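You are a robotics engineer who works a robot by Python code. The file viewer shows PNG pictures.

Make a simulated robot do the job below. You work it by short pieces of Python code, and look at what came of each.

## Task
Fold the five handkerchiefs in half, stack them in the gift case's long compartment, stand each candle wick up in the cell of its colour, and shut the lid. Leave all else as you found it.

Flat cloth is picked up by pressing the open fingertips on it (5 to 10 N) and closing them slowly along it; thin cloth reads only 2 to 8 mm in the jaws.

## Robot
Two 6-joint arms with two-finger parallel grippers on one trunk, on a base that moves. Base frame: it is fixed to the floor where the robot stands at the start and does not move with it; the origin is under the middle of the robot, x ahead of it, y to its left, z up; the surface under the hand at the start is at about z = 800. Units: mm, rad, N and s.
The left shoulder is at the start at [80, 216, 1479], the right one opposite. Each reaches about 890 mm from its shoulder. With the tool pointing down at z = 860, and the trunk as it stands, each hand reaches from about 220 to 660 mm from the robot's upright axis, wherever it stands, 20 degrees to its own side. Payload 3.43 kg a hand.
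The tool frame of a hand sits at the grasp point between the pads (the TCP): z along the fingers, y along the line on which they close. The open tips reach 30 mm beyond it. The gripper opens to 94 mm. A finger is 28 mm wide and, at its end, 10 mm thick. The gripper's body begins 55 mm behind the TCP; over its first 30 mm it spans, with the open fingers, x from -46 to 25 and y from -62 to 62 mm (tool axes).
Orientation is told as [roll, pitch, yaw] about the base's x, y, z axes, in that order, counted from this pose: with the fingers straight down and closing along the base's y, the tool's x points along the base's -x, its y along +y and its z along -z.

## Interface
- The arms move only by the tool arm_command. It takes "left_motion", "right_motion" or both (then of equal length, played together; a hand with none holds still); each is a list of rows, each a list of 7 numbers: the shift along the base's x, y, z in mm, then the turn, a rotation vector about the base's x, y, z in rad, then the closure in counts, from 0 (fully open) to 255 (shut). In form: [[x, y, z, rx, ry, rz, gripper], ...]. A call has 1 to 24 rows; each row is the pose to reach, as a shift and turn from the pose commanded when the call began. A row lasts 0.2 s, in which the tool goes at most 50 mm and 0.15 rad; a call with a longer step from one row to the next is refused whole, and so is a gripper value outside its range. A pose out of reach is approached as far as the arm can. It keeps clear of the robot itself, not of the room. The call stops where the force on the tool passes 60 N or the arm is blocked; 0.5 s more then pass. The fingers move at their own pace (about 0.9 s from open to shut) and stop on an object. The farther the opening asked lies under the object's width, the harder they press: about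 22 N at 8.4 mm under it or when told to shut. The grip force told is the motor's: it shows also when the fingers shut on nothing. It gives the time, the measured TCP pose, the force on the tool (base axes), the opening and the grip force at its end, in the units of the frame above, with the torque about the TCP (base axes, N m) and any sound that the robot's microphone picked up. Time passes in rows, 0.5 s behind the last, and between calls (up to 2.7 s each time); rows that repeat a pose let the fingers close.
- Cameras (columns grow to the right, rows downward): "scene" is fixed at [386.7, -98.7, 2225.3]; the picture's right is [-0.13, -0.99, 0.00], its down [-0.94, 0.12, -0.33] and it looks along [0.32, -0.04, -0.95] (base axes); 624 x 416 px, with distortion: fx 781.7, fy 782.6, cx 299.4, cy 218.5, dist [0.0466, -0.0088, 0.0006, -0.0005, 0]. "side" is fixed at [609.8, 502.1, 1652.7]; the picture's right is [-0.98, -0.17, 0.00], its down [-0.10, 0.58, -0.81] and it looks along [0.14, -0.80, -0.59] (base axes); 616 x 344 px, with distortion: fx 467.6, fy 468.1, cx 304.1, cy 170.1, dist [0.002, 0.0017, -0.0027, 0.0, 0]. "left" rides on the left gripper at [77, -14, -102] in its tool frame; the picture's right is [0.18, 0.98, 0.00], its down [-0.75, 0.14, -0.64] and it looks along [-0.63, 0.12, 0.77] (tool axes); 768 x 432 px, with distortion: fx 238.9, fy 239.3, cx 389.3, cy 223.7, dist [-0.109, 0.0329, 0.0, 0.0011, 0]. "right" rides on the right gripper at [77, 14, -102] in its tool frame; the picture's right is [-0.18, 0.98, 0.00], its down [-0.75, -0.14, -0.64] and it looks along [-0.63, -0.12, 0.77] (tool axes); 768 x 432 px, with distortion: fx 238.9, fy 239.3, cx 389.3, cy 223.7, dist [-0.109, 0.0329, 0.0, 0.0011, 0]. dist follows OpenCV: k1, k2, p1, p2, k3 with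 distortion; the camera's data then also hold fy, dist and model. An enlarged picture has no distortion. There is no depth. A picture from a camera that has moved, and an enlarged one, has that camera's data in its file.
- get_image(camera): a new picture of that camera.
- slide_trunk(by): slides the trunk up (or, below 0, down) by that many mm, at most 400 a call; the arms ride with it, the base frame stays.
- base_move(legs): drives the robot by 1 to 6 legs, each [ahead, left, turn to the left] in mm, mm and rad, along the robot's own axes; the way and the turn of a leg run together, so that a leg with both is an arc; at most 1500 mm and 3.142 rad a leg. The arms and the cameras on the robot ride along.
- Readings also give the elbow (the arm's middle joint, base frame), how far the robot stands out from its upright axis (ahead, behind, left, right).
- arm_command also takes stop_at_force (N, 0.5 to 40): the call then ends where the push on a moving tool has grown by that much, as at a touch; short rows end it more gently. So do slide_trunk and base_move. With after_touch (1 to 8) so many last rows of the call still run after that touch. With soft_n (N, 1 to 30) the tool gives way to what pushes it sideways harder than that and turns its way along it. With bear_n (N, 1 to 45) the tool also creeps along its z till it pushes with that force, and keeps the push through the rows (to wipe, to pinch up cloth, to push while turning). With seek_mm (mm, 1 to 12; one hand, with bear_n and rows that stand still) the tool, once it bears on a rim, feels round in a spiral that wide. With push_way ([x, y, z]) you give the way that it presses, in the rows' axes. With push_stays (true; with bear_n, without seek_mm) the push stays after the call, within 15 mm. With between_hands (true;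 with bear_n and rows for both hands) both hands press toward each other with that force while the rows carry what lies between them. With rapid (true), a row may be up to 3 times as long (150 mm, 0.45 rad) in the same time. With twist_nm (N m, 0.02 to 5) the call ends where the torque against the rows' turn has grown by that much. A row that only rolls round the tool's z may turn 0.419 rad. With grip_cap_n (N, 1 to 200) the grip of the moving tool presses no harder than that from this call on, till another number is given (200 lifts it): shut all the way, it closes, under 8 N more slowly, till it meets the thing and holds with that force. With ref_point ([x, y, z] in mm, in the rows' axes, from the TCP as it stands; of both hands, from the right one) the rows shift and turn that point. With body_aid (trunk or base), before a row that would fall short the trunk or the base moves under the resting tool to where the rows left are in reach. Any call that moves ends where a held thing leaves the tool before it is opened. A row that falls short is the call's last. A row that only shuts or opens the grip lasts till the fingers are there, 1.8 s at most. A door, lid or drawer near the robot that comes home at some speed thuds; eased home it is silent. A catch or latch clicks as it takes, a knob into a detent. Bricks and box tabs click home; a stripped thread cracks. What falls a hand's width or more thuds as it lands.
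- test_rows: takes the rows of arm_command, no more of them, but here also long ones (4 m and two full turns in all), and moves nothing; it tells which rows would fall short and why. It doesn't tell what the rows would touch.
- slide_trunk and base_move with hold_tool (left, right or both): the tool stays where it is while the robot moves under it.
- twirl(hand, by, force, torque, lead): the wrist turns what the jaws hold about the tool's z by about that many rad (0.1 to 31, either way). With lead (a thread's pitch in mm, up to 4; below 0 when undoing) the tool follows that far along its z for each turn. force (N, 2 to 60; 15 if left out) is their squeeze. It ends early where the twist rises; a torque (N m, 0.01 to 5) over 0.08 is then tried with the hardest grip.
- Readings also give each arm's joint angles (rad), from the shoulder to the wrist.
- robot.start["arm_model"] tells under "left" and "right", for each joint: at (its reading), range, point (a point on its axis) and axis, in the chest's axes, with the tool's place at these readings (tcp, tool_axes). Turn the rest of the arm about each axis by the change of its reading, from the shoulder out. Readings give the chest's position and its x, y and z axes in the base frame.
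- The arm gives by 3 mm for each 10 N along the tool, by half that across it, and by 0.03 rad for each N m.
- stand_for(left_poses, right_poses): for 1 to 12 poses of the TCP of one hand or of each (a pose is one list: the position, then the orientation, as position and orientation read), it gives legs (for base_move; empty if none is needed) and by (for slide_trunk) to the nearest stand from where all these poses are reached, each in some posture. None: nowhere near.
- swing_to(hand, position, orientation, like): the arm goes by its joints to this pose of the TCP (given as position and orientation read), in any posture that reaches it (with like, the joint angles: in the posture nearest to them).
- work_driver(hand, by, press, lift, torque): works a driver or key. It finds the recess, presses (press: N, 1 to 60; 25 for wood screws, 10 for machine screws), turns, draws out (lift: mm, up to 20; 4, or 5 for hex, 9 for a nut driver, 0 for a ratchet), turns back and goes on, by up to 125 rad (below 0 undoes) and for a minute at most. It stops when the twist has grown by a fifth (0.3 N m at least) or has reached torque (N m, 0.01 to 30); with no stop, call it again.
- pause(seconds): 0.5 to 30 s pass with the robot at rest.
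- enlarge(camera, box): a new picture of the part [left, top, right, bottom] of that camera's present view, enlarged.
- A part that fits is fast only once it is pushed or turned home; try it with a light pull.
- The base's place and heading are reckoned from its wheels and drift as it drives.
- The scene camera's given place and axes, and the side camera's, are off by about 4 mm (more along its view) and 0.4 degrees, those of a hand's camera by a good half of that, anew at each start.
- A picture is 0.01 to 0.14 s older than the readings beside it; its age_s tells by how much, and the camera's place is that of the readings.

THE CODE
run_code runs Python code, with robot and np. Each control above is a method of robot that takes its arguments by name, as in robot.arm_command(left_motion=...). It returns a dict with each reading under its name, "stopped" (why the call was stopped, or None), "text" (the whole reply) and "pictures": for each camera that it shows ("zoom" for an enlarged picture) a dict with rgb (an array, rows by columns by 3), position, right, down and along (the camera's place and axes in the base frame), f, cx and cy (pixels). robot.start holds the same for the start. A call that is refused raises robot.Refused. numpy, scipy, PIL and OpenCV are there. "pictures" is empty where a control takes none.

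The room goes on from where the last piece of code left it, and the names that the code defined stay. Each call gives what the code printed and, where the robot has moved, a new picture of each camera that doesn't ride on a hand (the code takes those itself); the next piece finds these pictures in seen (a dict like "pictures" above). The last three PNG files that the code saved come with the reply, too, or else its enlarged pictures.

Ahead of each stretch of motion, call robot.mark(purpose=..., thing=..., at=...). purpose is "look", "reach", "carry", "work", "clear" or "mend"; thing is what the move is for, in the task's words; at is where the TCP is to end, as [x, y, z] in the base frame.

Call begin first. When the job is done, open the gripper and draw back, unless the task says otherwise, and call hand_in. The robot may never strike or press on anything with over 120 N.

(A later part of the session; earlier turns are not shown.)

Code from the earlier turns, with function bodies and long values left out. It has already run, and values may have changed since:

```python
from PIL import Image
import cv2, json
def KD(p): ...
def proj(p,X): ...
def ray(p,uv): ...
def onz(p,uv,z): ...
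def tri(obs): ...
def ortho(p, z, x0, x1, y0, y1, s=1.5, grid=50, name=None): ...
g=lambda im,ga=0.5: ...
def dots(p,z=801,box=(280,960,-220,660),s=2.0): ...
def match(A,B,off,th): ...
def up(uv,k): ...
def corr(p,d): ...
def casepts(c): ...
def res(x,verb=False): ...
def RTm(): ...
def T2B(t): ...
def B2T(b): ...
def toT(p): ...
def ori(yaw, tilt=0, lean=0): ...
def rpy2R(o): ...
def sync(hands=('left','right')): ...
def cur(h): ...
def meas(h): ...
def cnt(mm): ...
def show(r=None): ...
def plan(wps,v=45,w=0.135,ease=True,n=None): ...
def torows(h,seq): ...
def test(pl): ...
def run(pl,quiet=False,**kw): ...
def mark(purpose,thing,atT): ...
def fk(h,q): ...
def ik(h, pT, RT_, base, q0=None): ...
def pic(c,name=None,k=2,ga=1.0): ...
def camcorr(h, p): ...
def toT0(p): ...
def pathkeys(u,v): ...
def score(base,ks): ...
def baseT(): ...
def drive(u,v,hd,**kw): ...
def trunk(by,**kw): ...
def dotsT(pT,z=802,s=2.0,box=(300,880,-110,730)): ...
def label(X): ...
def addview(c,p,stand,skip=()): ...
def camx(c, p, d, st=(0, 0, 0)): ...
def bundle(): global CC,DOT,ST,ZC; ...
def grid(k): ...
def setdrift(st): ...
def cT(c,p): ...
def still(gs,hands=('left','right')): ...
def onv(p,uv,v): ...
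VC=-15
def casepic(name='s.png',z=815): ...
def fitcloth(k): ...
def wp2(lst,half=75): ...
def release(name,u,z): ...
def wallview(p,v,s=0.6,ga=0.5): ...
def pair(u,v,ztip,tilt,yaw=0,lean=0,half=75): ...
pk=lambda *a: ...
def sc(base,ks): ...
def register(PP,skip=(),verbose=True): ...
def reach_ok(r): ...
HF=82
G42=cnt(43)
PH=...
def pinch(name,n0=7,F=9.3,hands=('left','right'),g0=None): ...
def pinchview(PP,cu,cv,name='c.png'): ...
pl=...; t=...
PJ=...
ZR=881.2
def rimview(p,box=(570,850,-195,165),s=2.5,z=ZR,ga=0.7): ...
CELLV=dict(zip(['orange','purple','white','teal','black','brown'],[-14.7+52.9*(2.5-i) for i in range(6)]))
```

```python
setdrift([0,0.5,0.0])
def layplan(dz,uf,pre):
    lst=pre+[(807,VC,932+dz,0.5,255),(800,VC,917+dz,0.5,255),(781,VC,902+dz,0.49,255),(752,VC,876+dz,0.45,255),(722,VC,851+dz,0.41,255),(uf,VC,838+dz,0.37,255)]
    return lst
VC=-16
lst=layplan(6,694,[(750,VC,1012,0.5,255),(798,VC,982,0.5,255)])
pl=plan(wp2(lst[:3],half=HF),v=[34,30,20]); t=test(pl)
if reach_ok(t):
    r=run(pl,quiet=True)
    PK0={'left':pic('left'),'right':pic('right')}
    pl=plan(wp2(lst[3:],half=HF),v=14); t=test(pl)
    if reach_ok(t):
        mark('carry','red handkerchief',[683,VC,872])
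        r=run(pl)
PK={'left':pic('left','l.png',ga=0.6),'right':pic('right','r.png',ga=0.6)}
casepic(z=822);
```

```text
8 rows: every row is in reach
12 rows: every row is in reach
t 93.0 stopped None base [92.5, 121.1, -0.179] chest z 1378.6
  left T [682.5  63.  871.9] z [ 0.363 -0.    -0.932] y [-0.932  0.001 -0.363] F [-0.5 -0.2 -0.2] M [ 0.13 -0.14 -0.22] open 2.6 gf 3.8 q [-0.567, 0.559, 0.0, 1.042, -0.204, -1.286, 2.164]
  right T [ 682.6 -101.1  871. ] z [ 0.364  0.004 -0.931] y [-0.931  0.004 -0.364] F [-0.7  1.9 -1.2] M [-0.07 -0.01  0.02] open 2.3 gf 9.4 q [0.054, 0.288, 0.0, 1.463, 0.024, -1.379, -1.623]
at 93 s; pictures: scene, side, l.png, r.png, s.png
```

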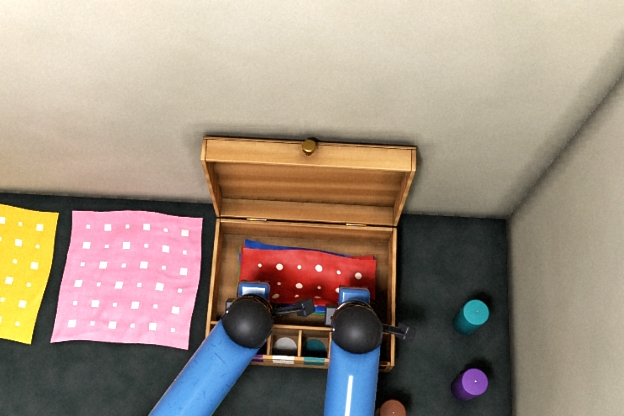

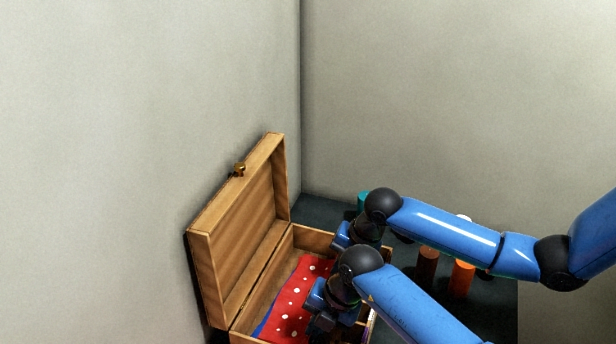

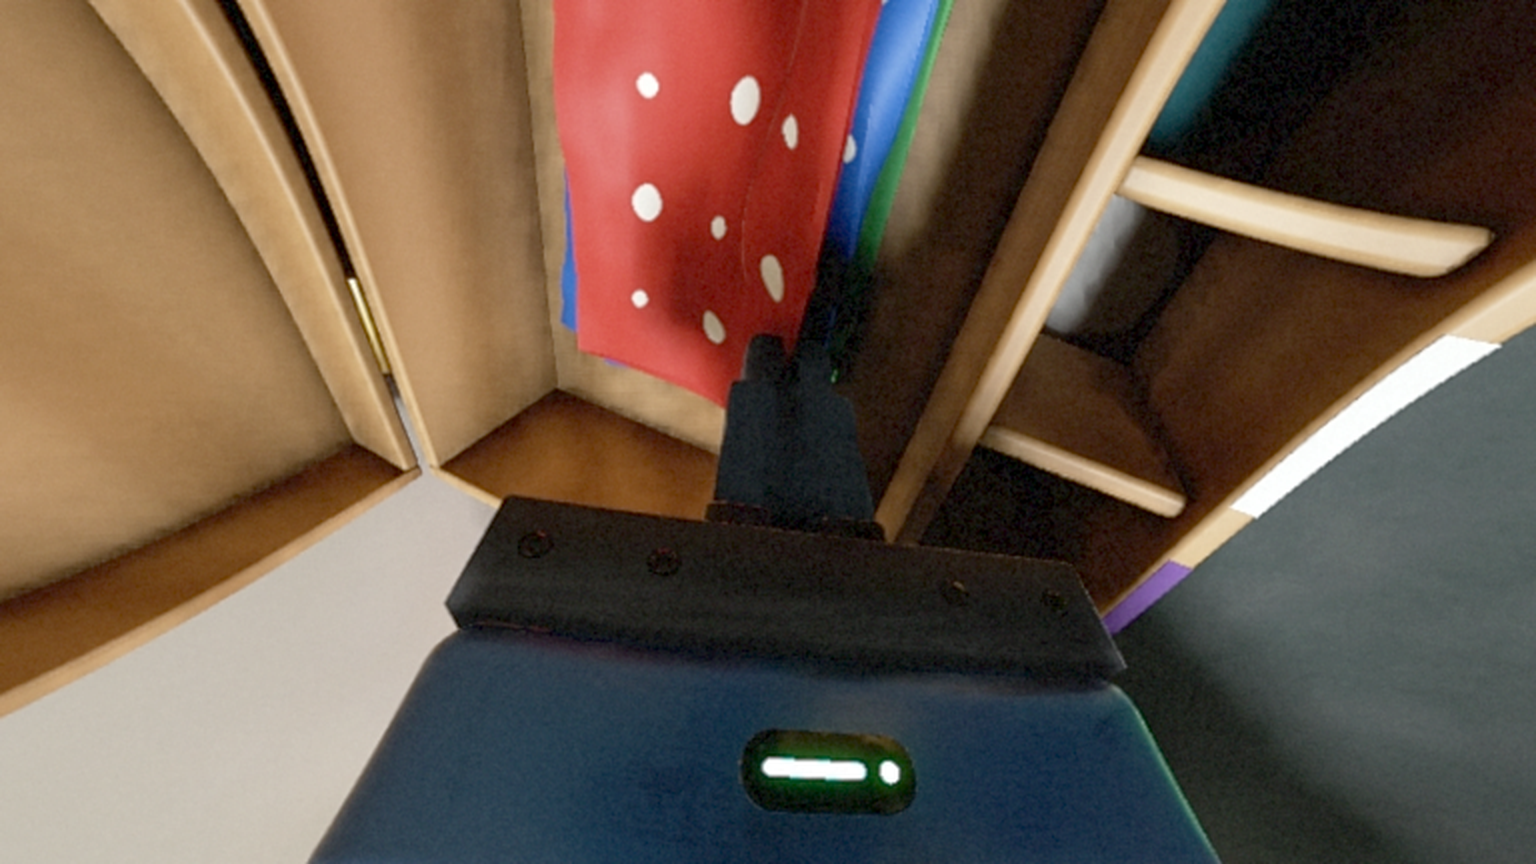

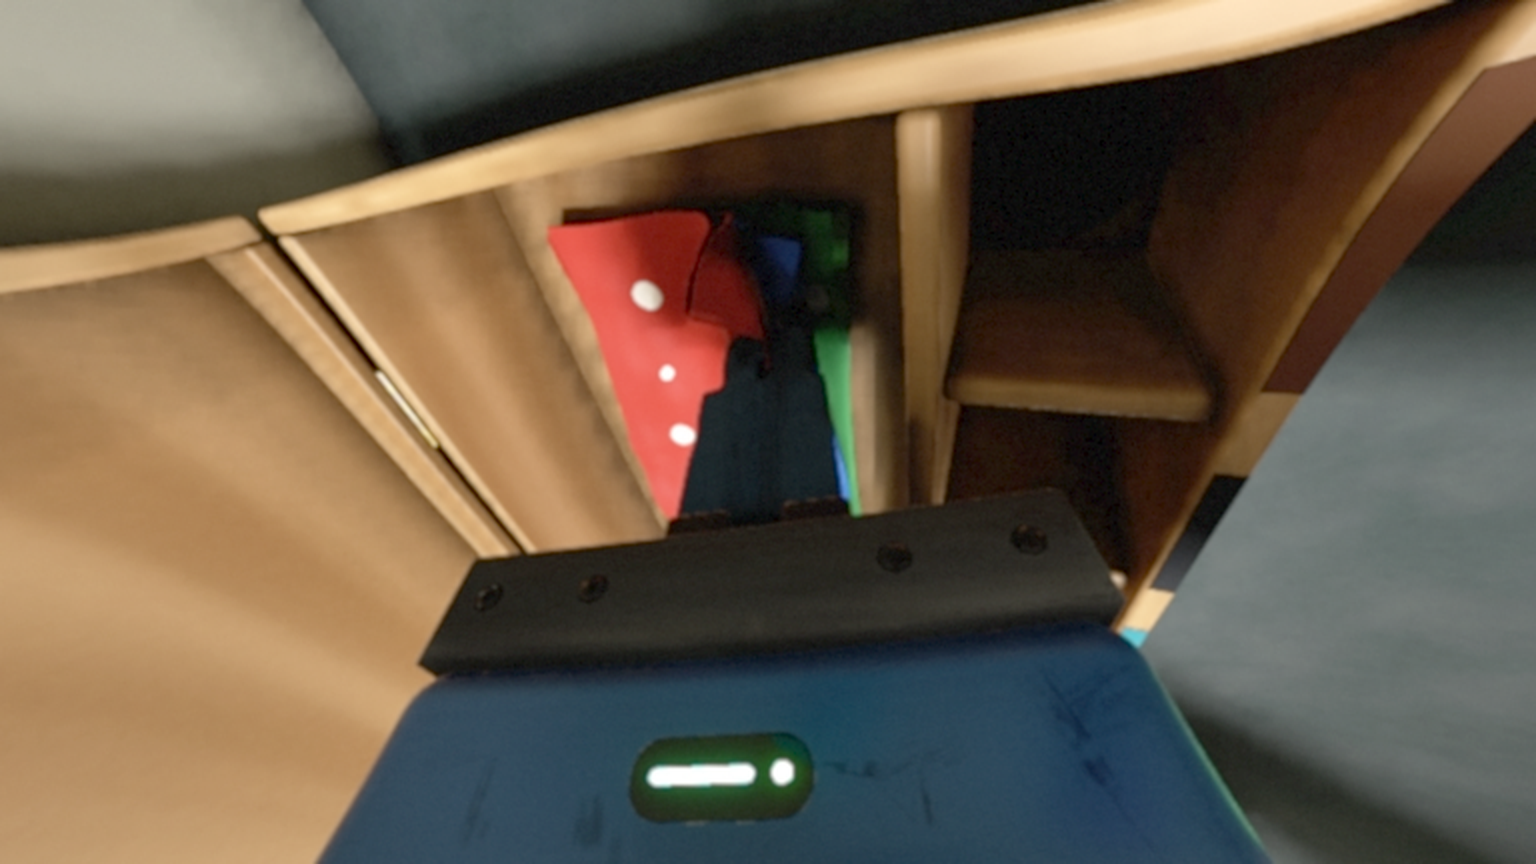

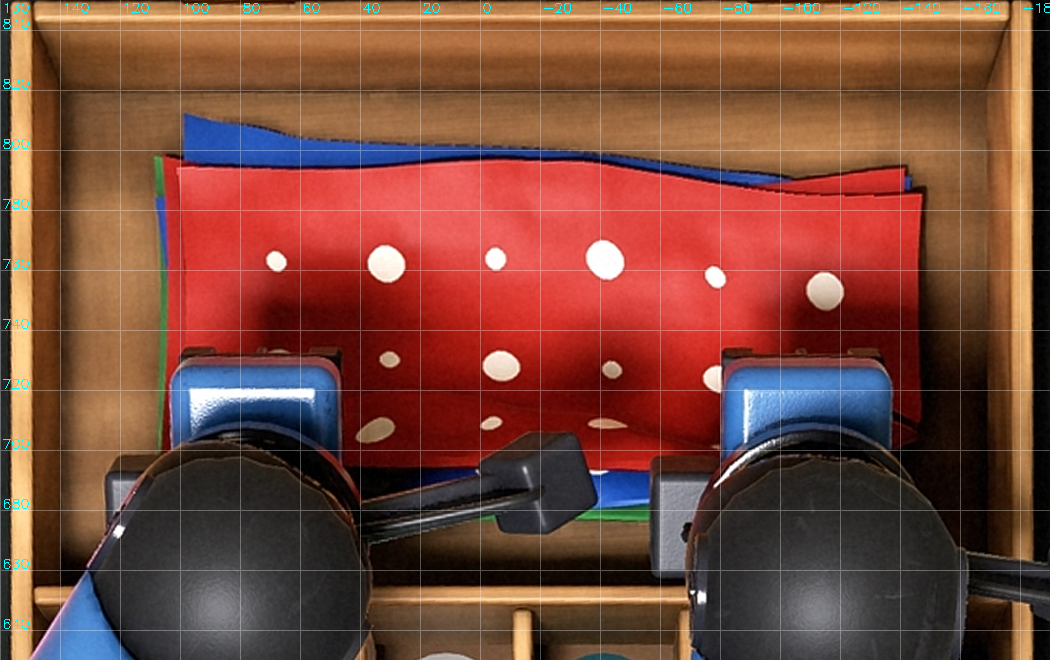

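```python
def release(name,u,z,half):
    mark('clear',name+' handkerchief',[655,VC,955])
    G22=cnt(22)
    pl=plan(wp2([(u-7,VC,z+6,0.3,G22),(u-16,VC,z+24,0.3,G22),(662,VC,930,0.35,cnt(36))],half=half),v=[7,12,28],w=0.06)
    for h in pl: pl[h]=[(cur(h)[0],cur(h)[1],G22)]+[(p,R,min(g_,G22)) for p,R,g_ in pl[h]]
    if reach_ok(test(pl)): return run(pl)
r=release('red',694,844,HF)
PL={'left':pic('left','l.png',ga=0.6),'right':pic('right','r.png',ga=0.6)}
casepic(z=822);
```

```text
8 rows: every row is in reach
t 95.5 stopped None base [92.5, 121.1, -0.179] chest z 1378.5
  left T [651.1  62.8 957.9] z [ 0.346 -0.001 -0.938] y [-0.938  0.003 -0.346] F [-0.6 -0.5 -0.2] M [ 0.27 -0.26 -0.26] open 35.9 gf 0.1 q [-0.597, 0.503, 0.0, 1.41, -0.194, -1.616, 2.126]
  right T [ 651.2 -100.6  957.6] z [ 0.346  0.003 -0.938] y [-0.938  0.004 -0.346] F [ 0.8  0.7 -0.8] M [-0.09  0.1   0.03] open 36.4 gf 0.1 q [0.056, 0.265, 0.0, 1.778, 0.023, -1.693, -1.618]
at 95 s; pictures: scene, side, l.png, r.png, s.png
```

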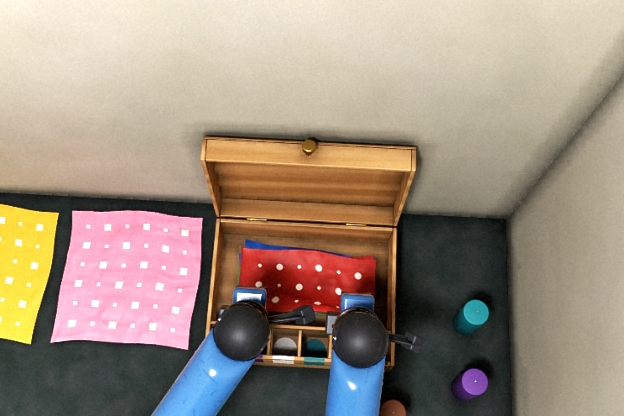

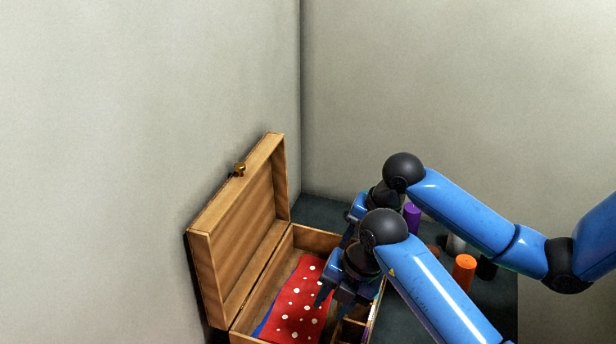

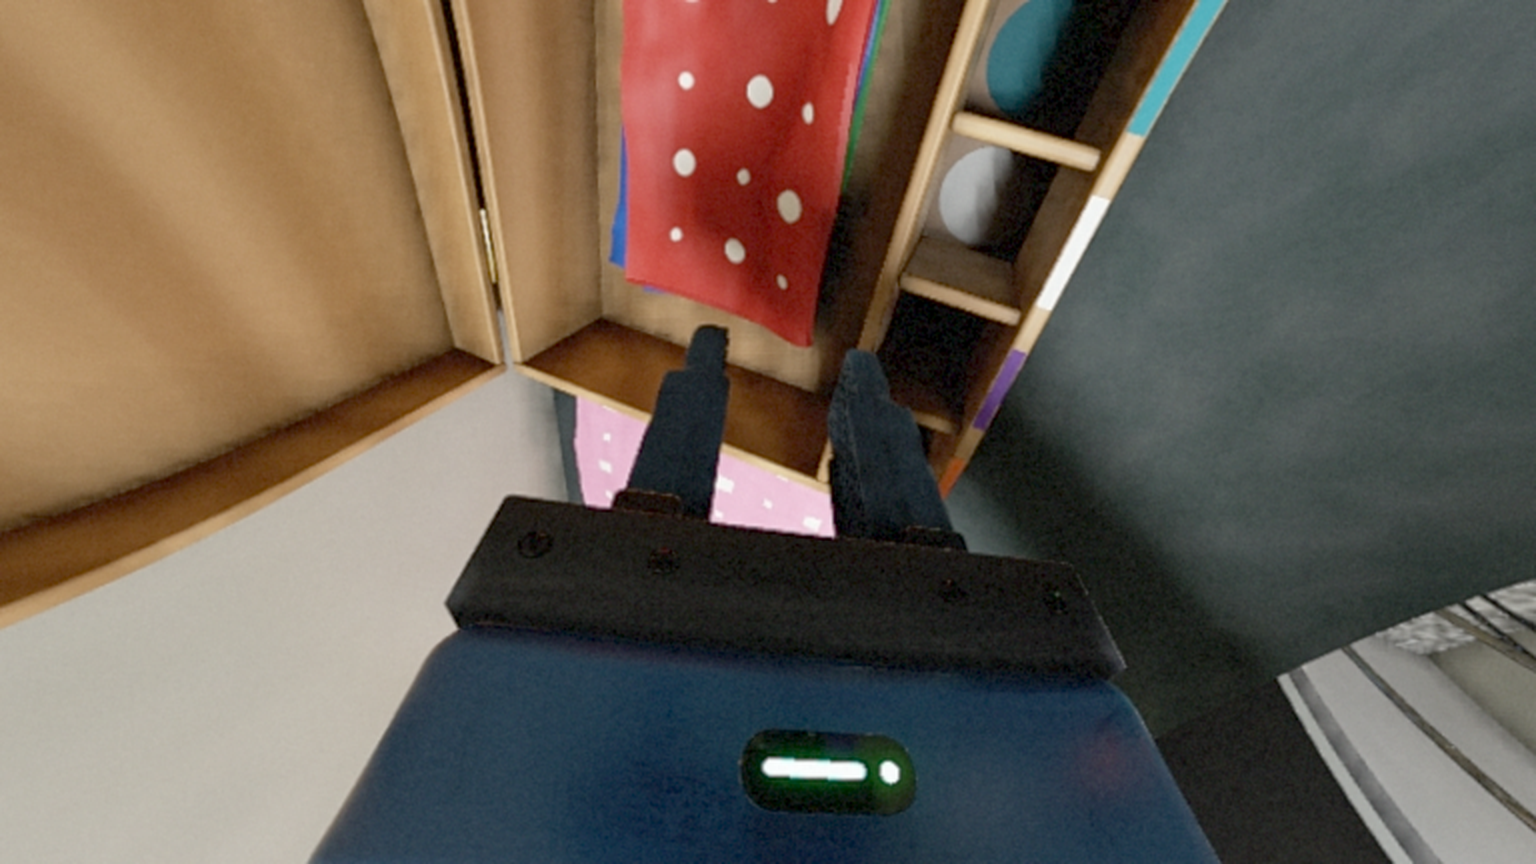

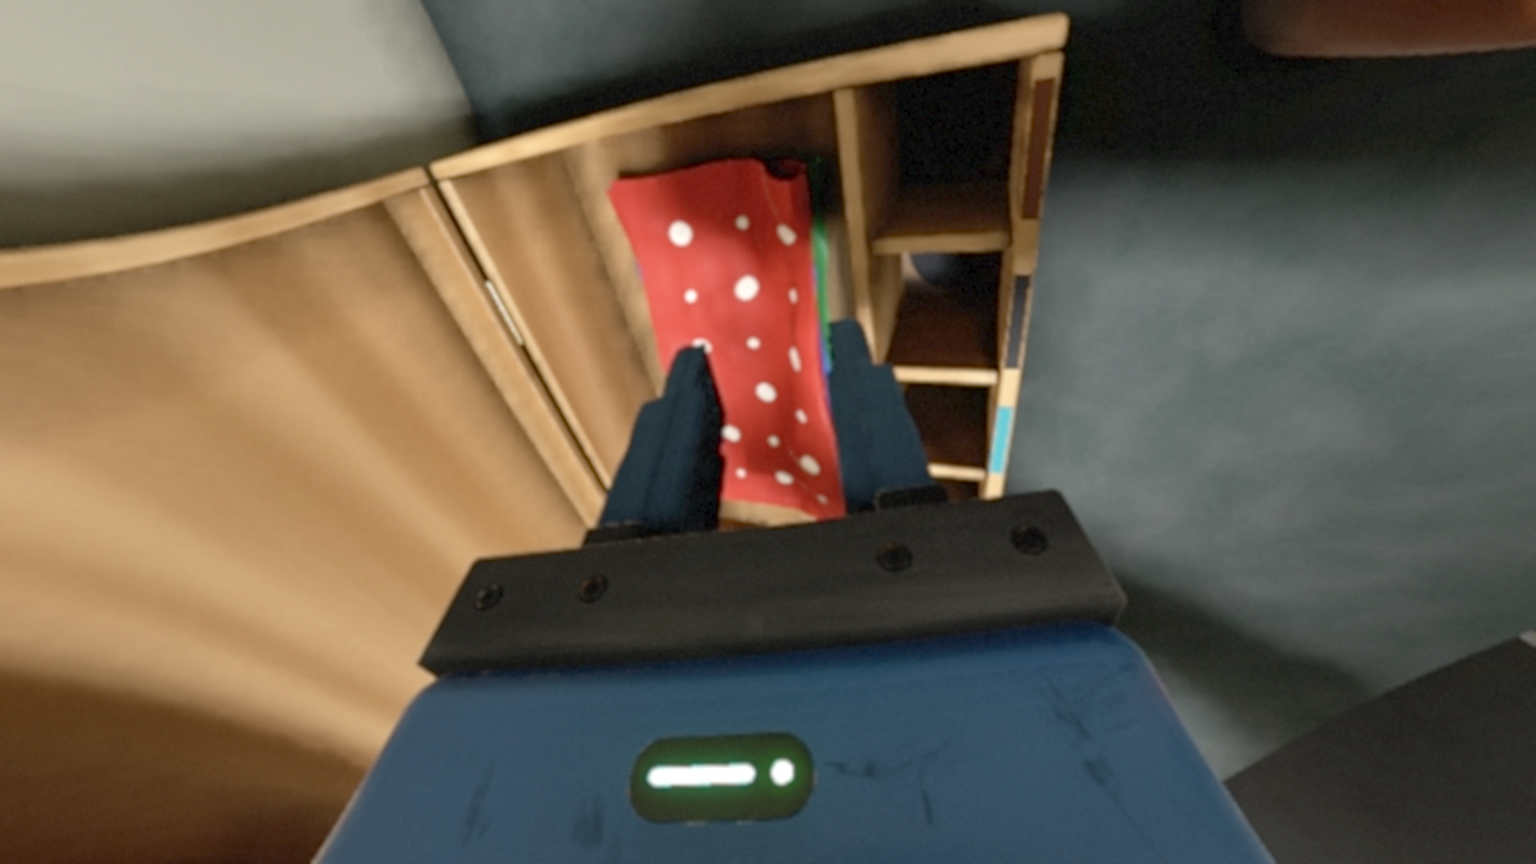

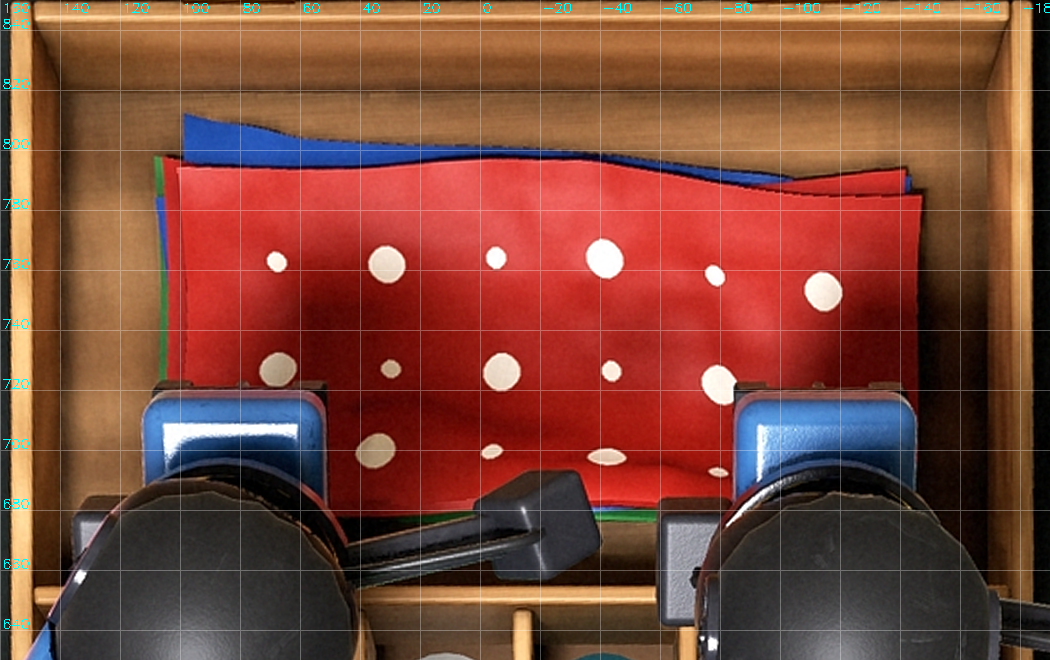

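```python
zz=robot.enlarge(camera='scene',box=[200,215,405,345])['pictures']['zoom']; sT=cT('scene',zz)
def ob(u,v,z=822): return (sT,proj(sT,np.array([u,v,z])))
for (u,v),uvr in (((753,-114.5),(680,233)),((722,-79),(746,288)),((697.5,-42),(795,357)),((699.5,35),(810,464)),((726,-7),(766,392))):
    print(tri([ob(u,v),(cT('right',PL['right']),up(uvr,2))]))
for b in [(75,380,0.17,1275),(75,365,0.19,1275)]:
    sc(b,[pk(733,588,802,0,-0.06),pk(728,580,905,0.25),pk(722,500,1020,0.55),pk(715,330,1022,0.55,0.17)])
for b in [(75,240,0,1275),(75,255,0,1275),(75,225,0,1275)]:
    sc(b,[pk(735,309,802,0),pk(730,309,905,0.25),pk(725,290,1020,0.55),pk(725,150,1020,0.55),pk(720,50,1020,0.55),pk(795,-15,995,0.55),pk(807,-15,940,0.5),pk(692,-15,852,0.37)])
G=grid('yellow'); print(G.round(1)[:,:,0]); print(G.round(1)[:,:,1])
```

```text
(array([ 752.888, -114.363,  821.966]), [0.2, 0.2])
(array([723.446, -79.423, 817.587]), [0.5, 0.5])
(array([696.856, -42.206, 828.641]), [0.8, 0.8])
(array([697.384,  34.218, 835.315]), [0.8, 0.8])
(array([728.049,  -7.051, 814.944]), [0.4, 0.4])
(75, 380, 0.17, 1275) [(0, 0.37), (0, 0.2), (0, 0.07), (0, 0.01)]
(75, 365, 0.19, 1275) [(0, 0.32), (0, 0.21), (0, 0.07), (0, 0.0)]
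(75, 240, 0, 1275) [(0, 0.28), (0, 0.12), (0, 0.07), (0, 0.07), (0, 0.06), (0, 0.29), (0, 0.28), (0, 0.3)]
(75, 255, 0, 1275) [(0, 0.29), (0, 0.13), (0, 0.08), (0, 0.07), (0, 0.06), (0, 0.29), (2, -0.0), (0, 0.31)]
(75, 225, 0, 1275) [(0, 0.28), (0, 0.12), (0, 0.07), (0, 0.07), (0, 0.06), (0, 0.28), (0, 0.4), (0, 0.3)]
[[634.7 641.2   nan   nan 643.7 644.2]
 [671.5 678.3   nan   nan   nan   nan]
 [707.9 714.1 716.8   nan   nan   nan]
 [744.5 750.9 754.9   nan   nan   nan]
 [781.9 787.7 792.5 793.2   nan   nan]
 [819.5 824.7 829.4   nan 827.5   nan]]
[[502.9 540.7   nan   nan 648.8 688. ]
 [500.3 538.7   nan   nan   nan   nan]
 [494.8 532.3 570.3   nan   nan   nan]
 [490.3 527.5 565.8   nan   nan   nan]
 [490.7 527.4 564.2 602.2   nan   nan]
 [492.8 530.3 566.    nan 638.6   nan]]
at 95 s; pictures: 138_zoom.png
```

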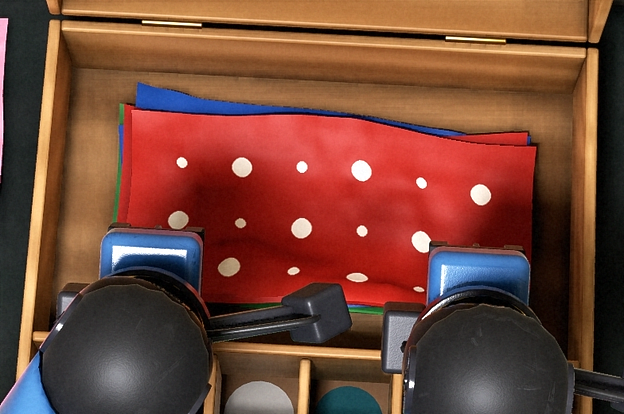

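```python
mark('reach','yellow handkerchief',[733,588,850])
r=drive(73,385,0.18)
PM0={'left':pic('left'),'right':pic('right')}
print([ (meas(h)[0]+30*meas(h)[1][:,2]).round() for h in ('left','right')])
if min(meas(h)[0][1] for h in ('left','right'))>225:
    r=trunk(-102)
PM={'left':pic('left','l.png'),'right':pic('right','r.png')}
register(PM0,skip=('green','blue','red'))
casepic(z=822);
```

```text
t 97.9 stopped None base [139.7, 364.0, 0.003] chest z 1378.6
  left T [657.2 411.6 957.7] z [ 0.34   0.061 -0.938] y [-0.924 -0.165 -0.346] F [-0.4 -0.7 -0.3] M [ 0.07 -0.24 -0.03] open 35.9 gf 0.0 q [-0.595, 0.503, 0.0, 1.408, -0.194, -1.614, 2.126]
  right T [686.6 250.7 957.8] z [ 0.338  0.063 -0.939] y [-0.925 -0.165 -0.344] F [-1.   0.6 -1.2] M [-0.08 -0.12  0.06] open 36.4 gf 0.1 q [0.056, 0.267, 0.0, 1.777, 0.023, -1.693, -1.618]
 baseT [  72.721  382.673    0.179 1378.6  ]
[array([667., 413., 930.]), array([697., 253., 930.])]
t 99.7 stopped None base [139.7, 363.6, 0.003] chest z 1276.4
  left T [657.3 410.3 856.9] z [ 0.34   0.061 -0.938] y [-0.924 -0.165 -0.346] F [-0.3 -0.1  0.2] M [ 0.1  -0.14 -0.27] open 35.9 gf 0.1 q [-0.595, 0.504, 0.0, 1.41, -0.195, -1.618, 2.126]
  right T [686.9 249.3 856.5] z [ 0.34   0.064 -0.938] y [-0.924 -0.164 -0.346] F [-0.7 -0.  -1.6] M [-0.16 -0.16  0.13] open 36.4 gf 0.1 q [0.056, 0.269, 0.0, 1.777, 0.023, -1.695, -1.618]
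n Counter({'right': 27, 'left': 23}) drift [-0.001  0.813  6.276] rms 0.88
at 100 s; pictures: scene, side, l.png, r.png, s.png
```

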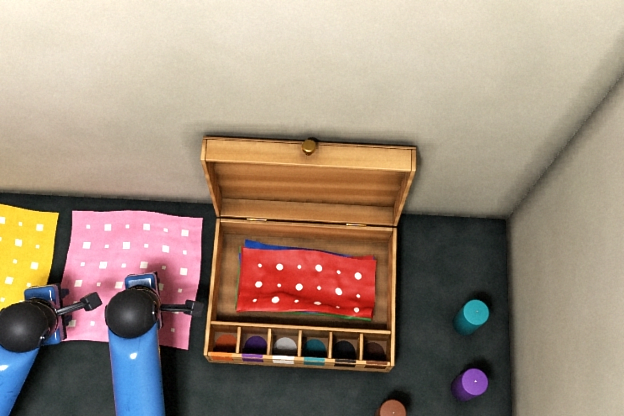

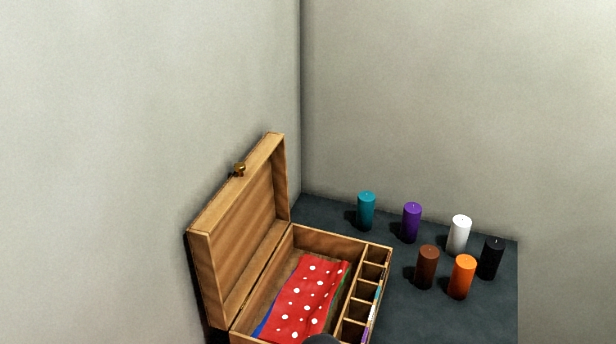

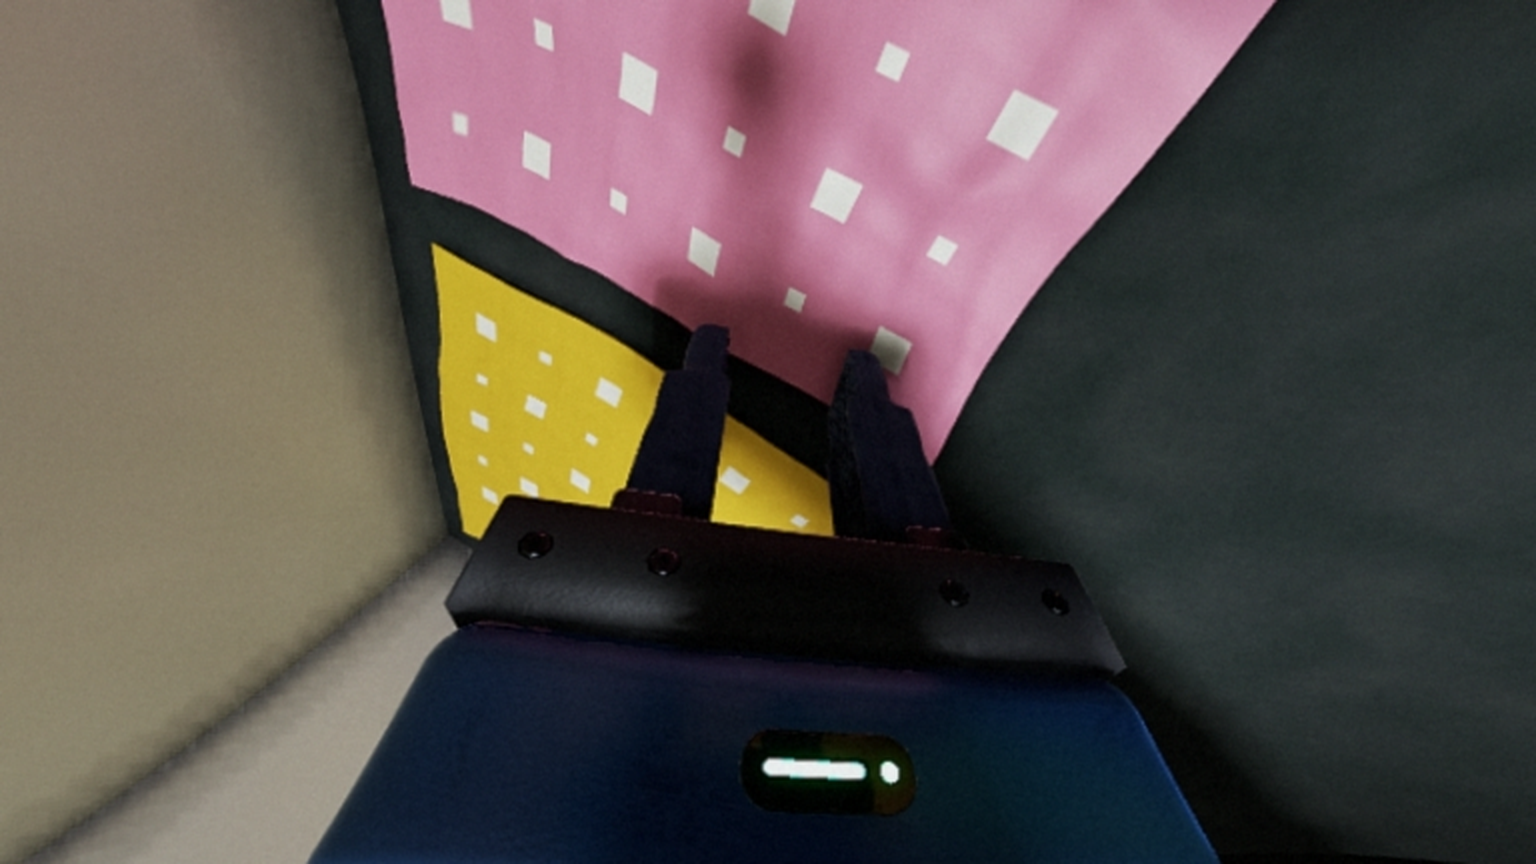

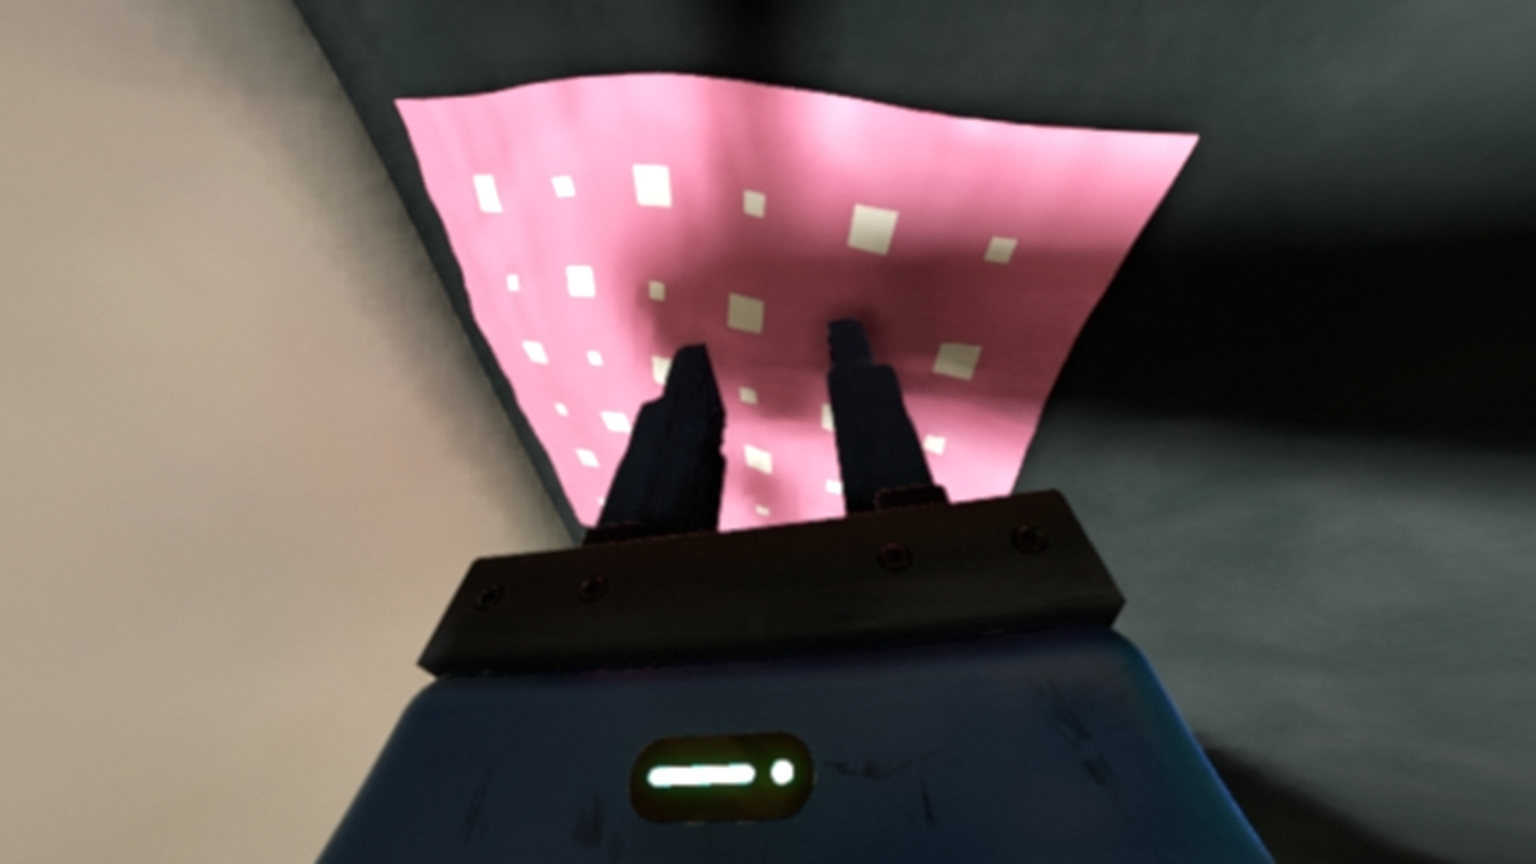

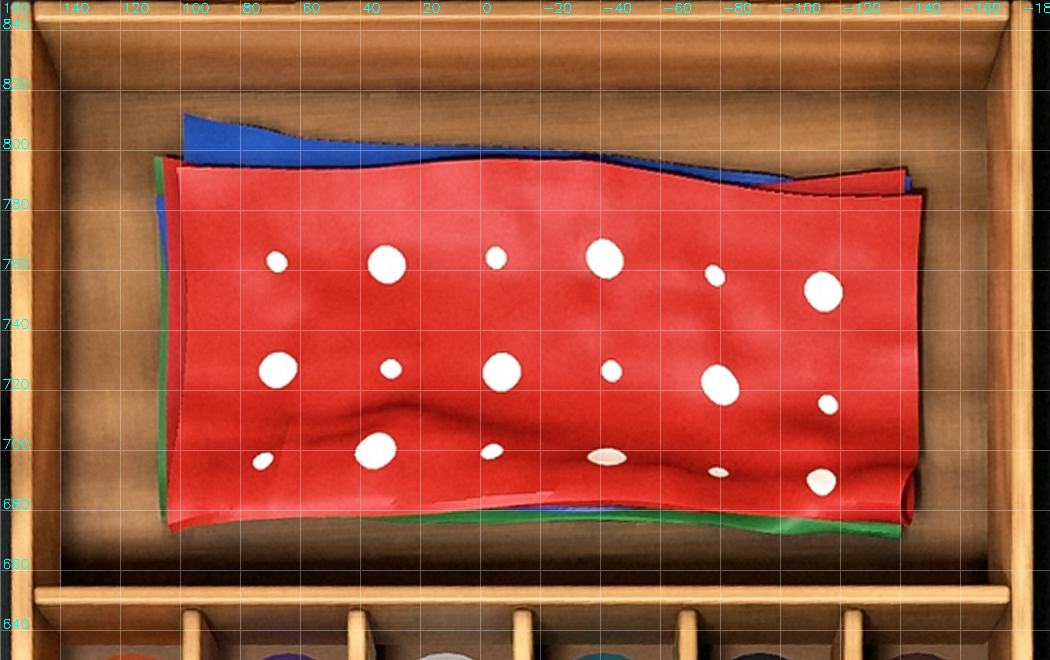

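```python
register(PM,skip=('green','blue','red'))
a=ortho(cT('left',PM0['left']),802.5,580,890,430,760,s=2.2,grid=20); b=ortho(cT('right',PH['right']) if False else camx('right',PH['right'],CC['right'],[-0.002,2.05,4.02]),802.5,580,890,430,760,s=2.2,grid=20)
Image.fromarray(np.hstack([a,b])).save('c.png')
cu,cv,th=731.5,588.5,-0.052
pl=plan(wp2([(715,490,845,0.12,G42,0.02),(cu,cv,826,0,G42,th),(cu,cv,806,0,G42,th)],half=HF),v=[40,32,14])
t=test(pl)
if reach_ok(t):
    r=run(pl)
    PN={'left':pic('left','l.png'),'right':pic('right')}
    pinchview(PN,735,590,'d.png')
```

```text
n Counter({'left': 20, 'right': 16}) drift [-0.004  0.612  6.497] rms 0.98
10 rows: every row is in reach
t 102.2 stopped None base [139.6, 363.6, 0.003] chest z 1276.4
  left T [735.9 670.7 834.7] z [-0.003  0.    -1.   ] y [-0.999  0.05   0.003] F [-1.   1.2 -0.2] M [ 0.04 -0.18 -0.07] open 42.1 gf 0.0 q [-0.087, 0.897, 0.0, 0.668, 0.0, -1.567, 1.433]
  right T [727.6 507.  834.8] z [-0.005 -0.002 -1.   ] y [-0.998  0.055  0.005] F [-1.7  0.7 -0.9] M [-0.21 -0.06  0.09] open 41.3 gf 0.0 q [-0.356, 0.901, 0.0, 0.661, 0.002, -1.566, -0.984]
at 102 s; pictures: scene, side, c.png, l.png, d.png
```

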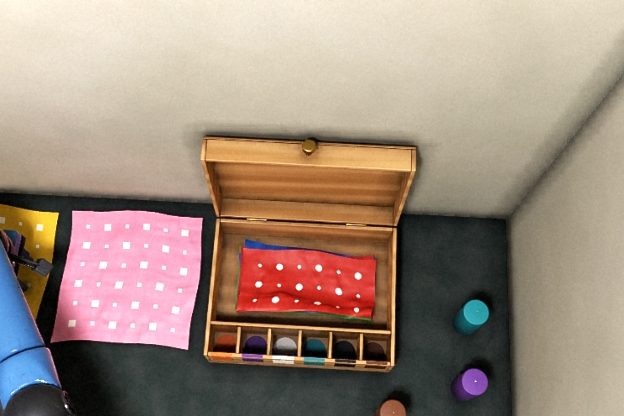

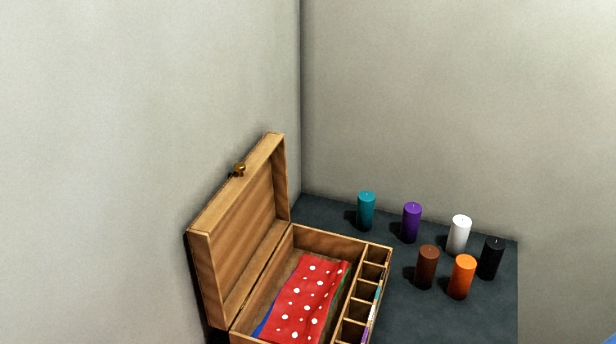

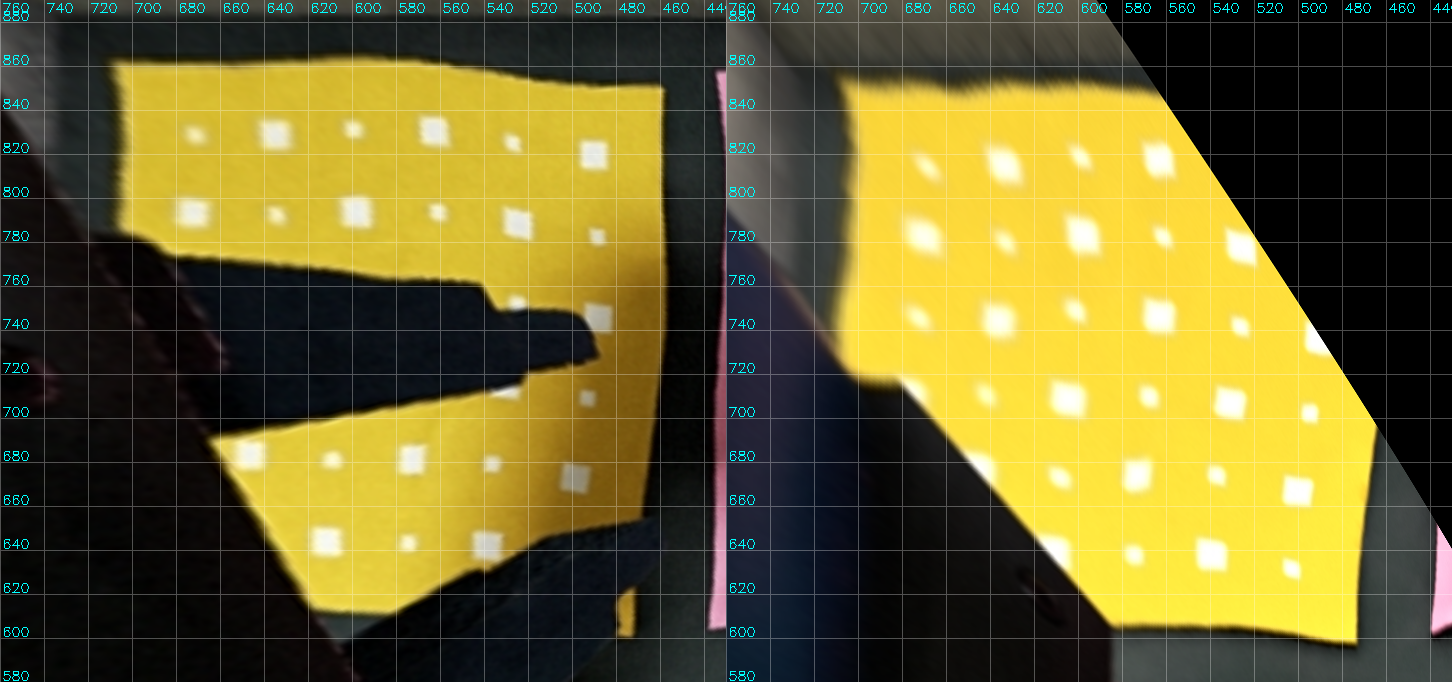

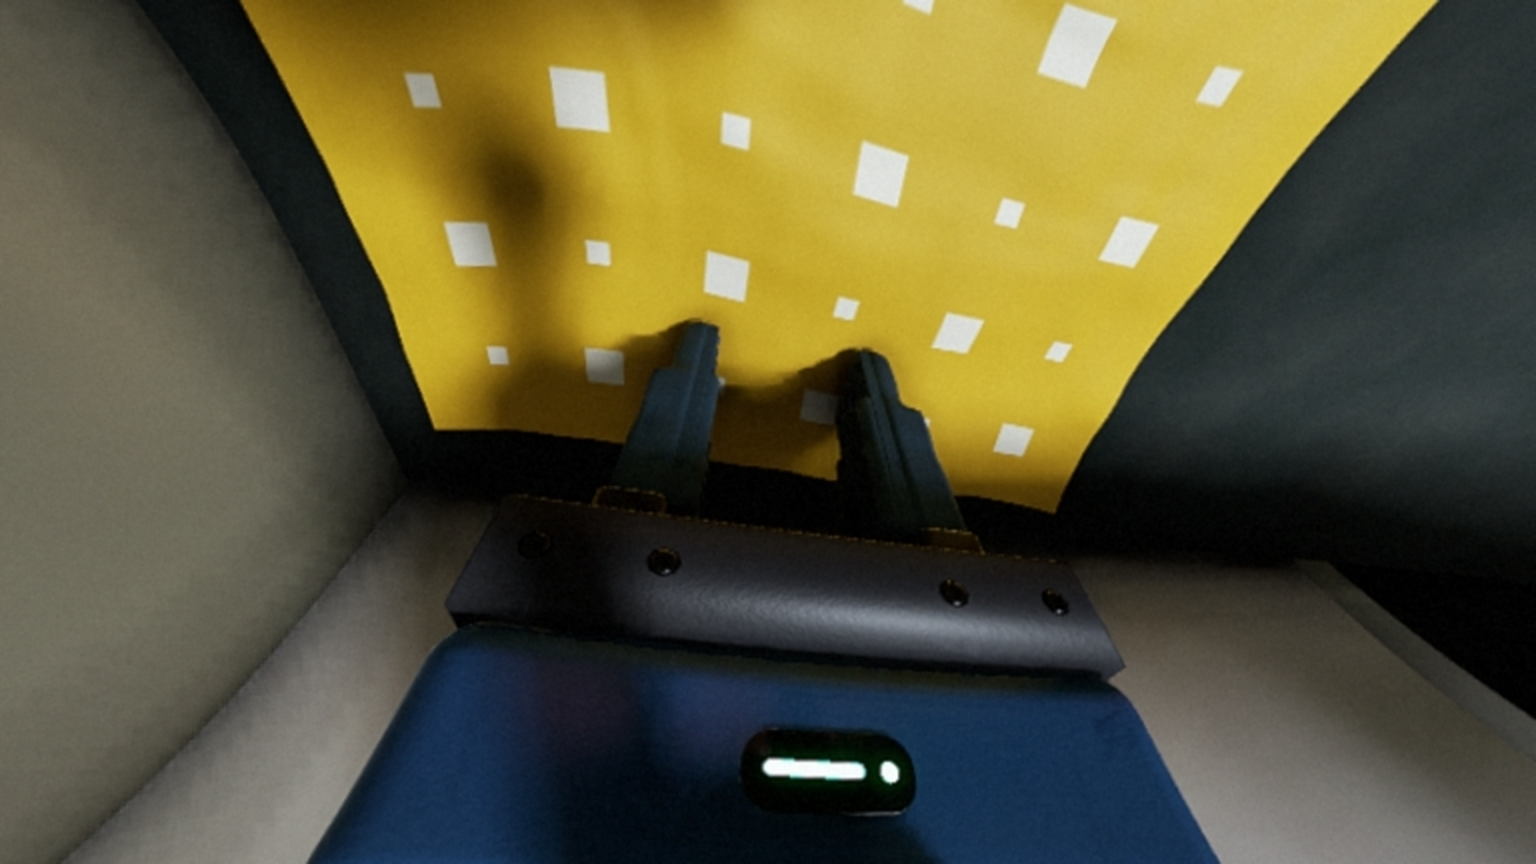

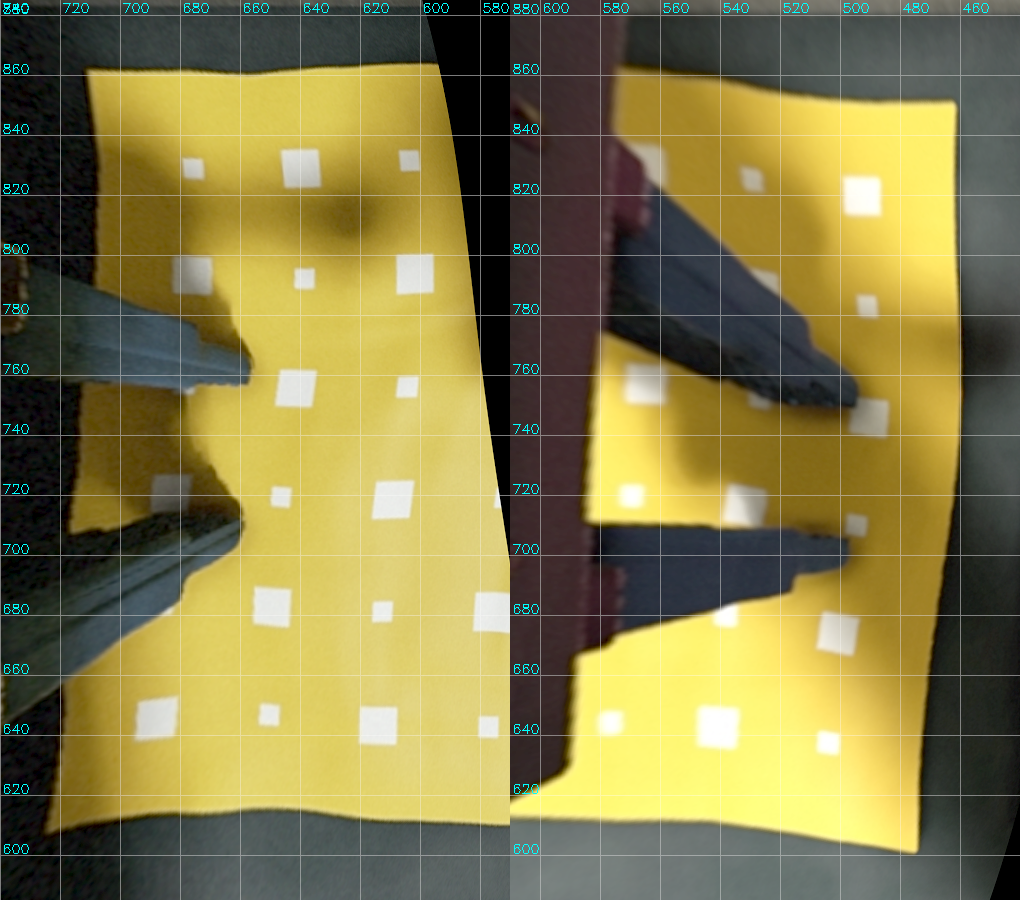

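```python
r=pinch('yellow')
PO={'left':pic('left'),'right':pic('right')}
pinchview(PO,735,590,'d.png')
```

```text
t 110.1 stopped None base [139.6, 363.6, 0.003] chest z 1276.4
  left T [734.7 670.2 831. ] z [ 0.005  0.003 -1.   ] y [-0.999  0.05  -0.005] F [-2.9  0.8  8. ] M [ 0.04 -0.02 -0.1 ] open 8.3 gf 2.5 q [-0.087, 0.901, 0.0, 0.644, -0.003, -1.541, 1.433]
  right T [726.9 507.  830.8] z [ 0.007  0.007 -1.   ] y [-0.998  0.056 -0.007] F [-1.7 -0.3 10.2] M [-0.46  0.06  0.03] open 2.6 gf 6.8 q [-0.356, 0.899, 0.0, 0.644, 0.002, -1.536, -0.986]
at 110 s; pictures: scene, side, d.png
```

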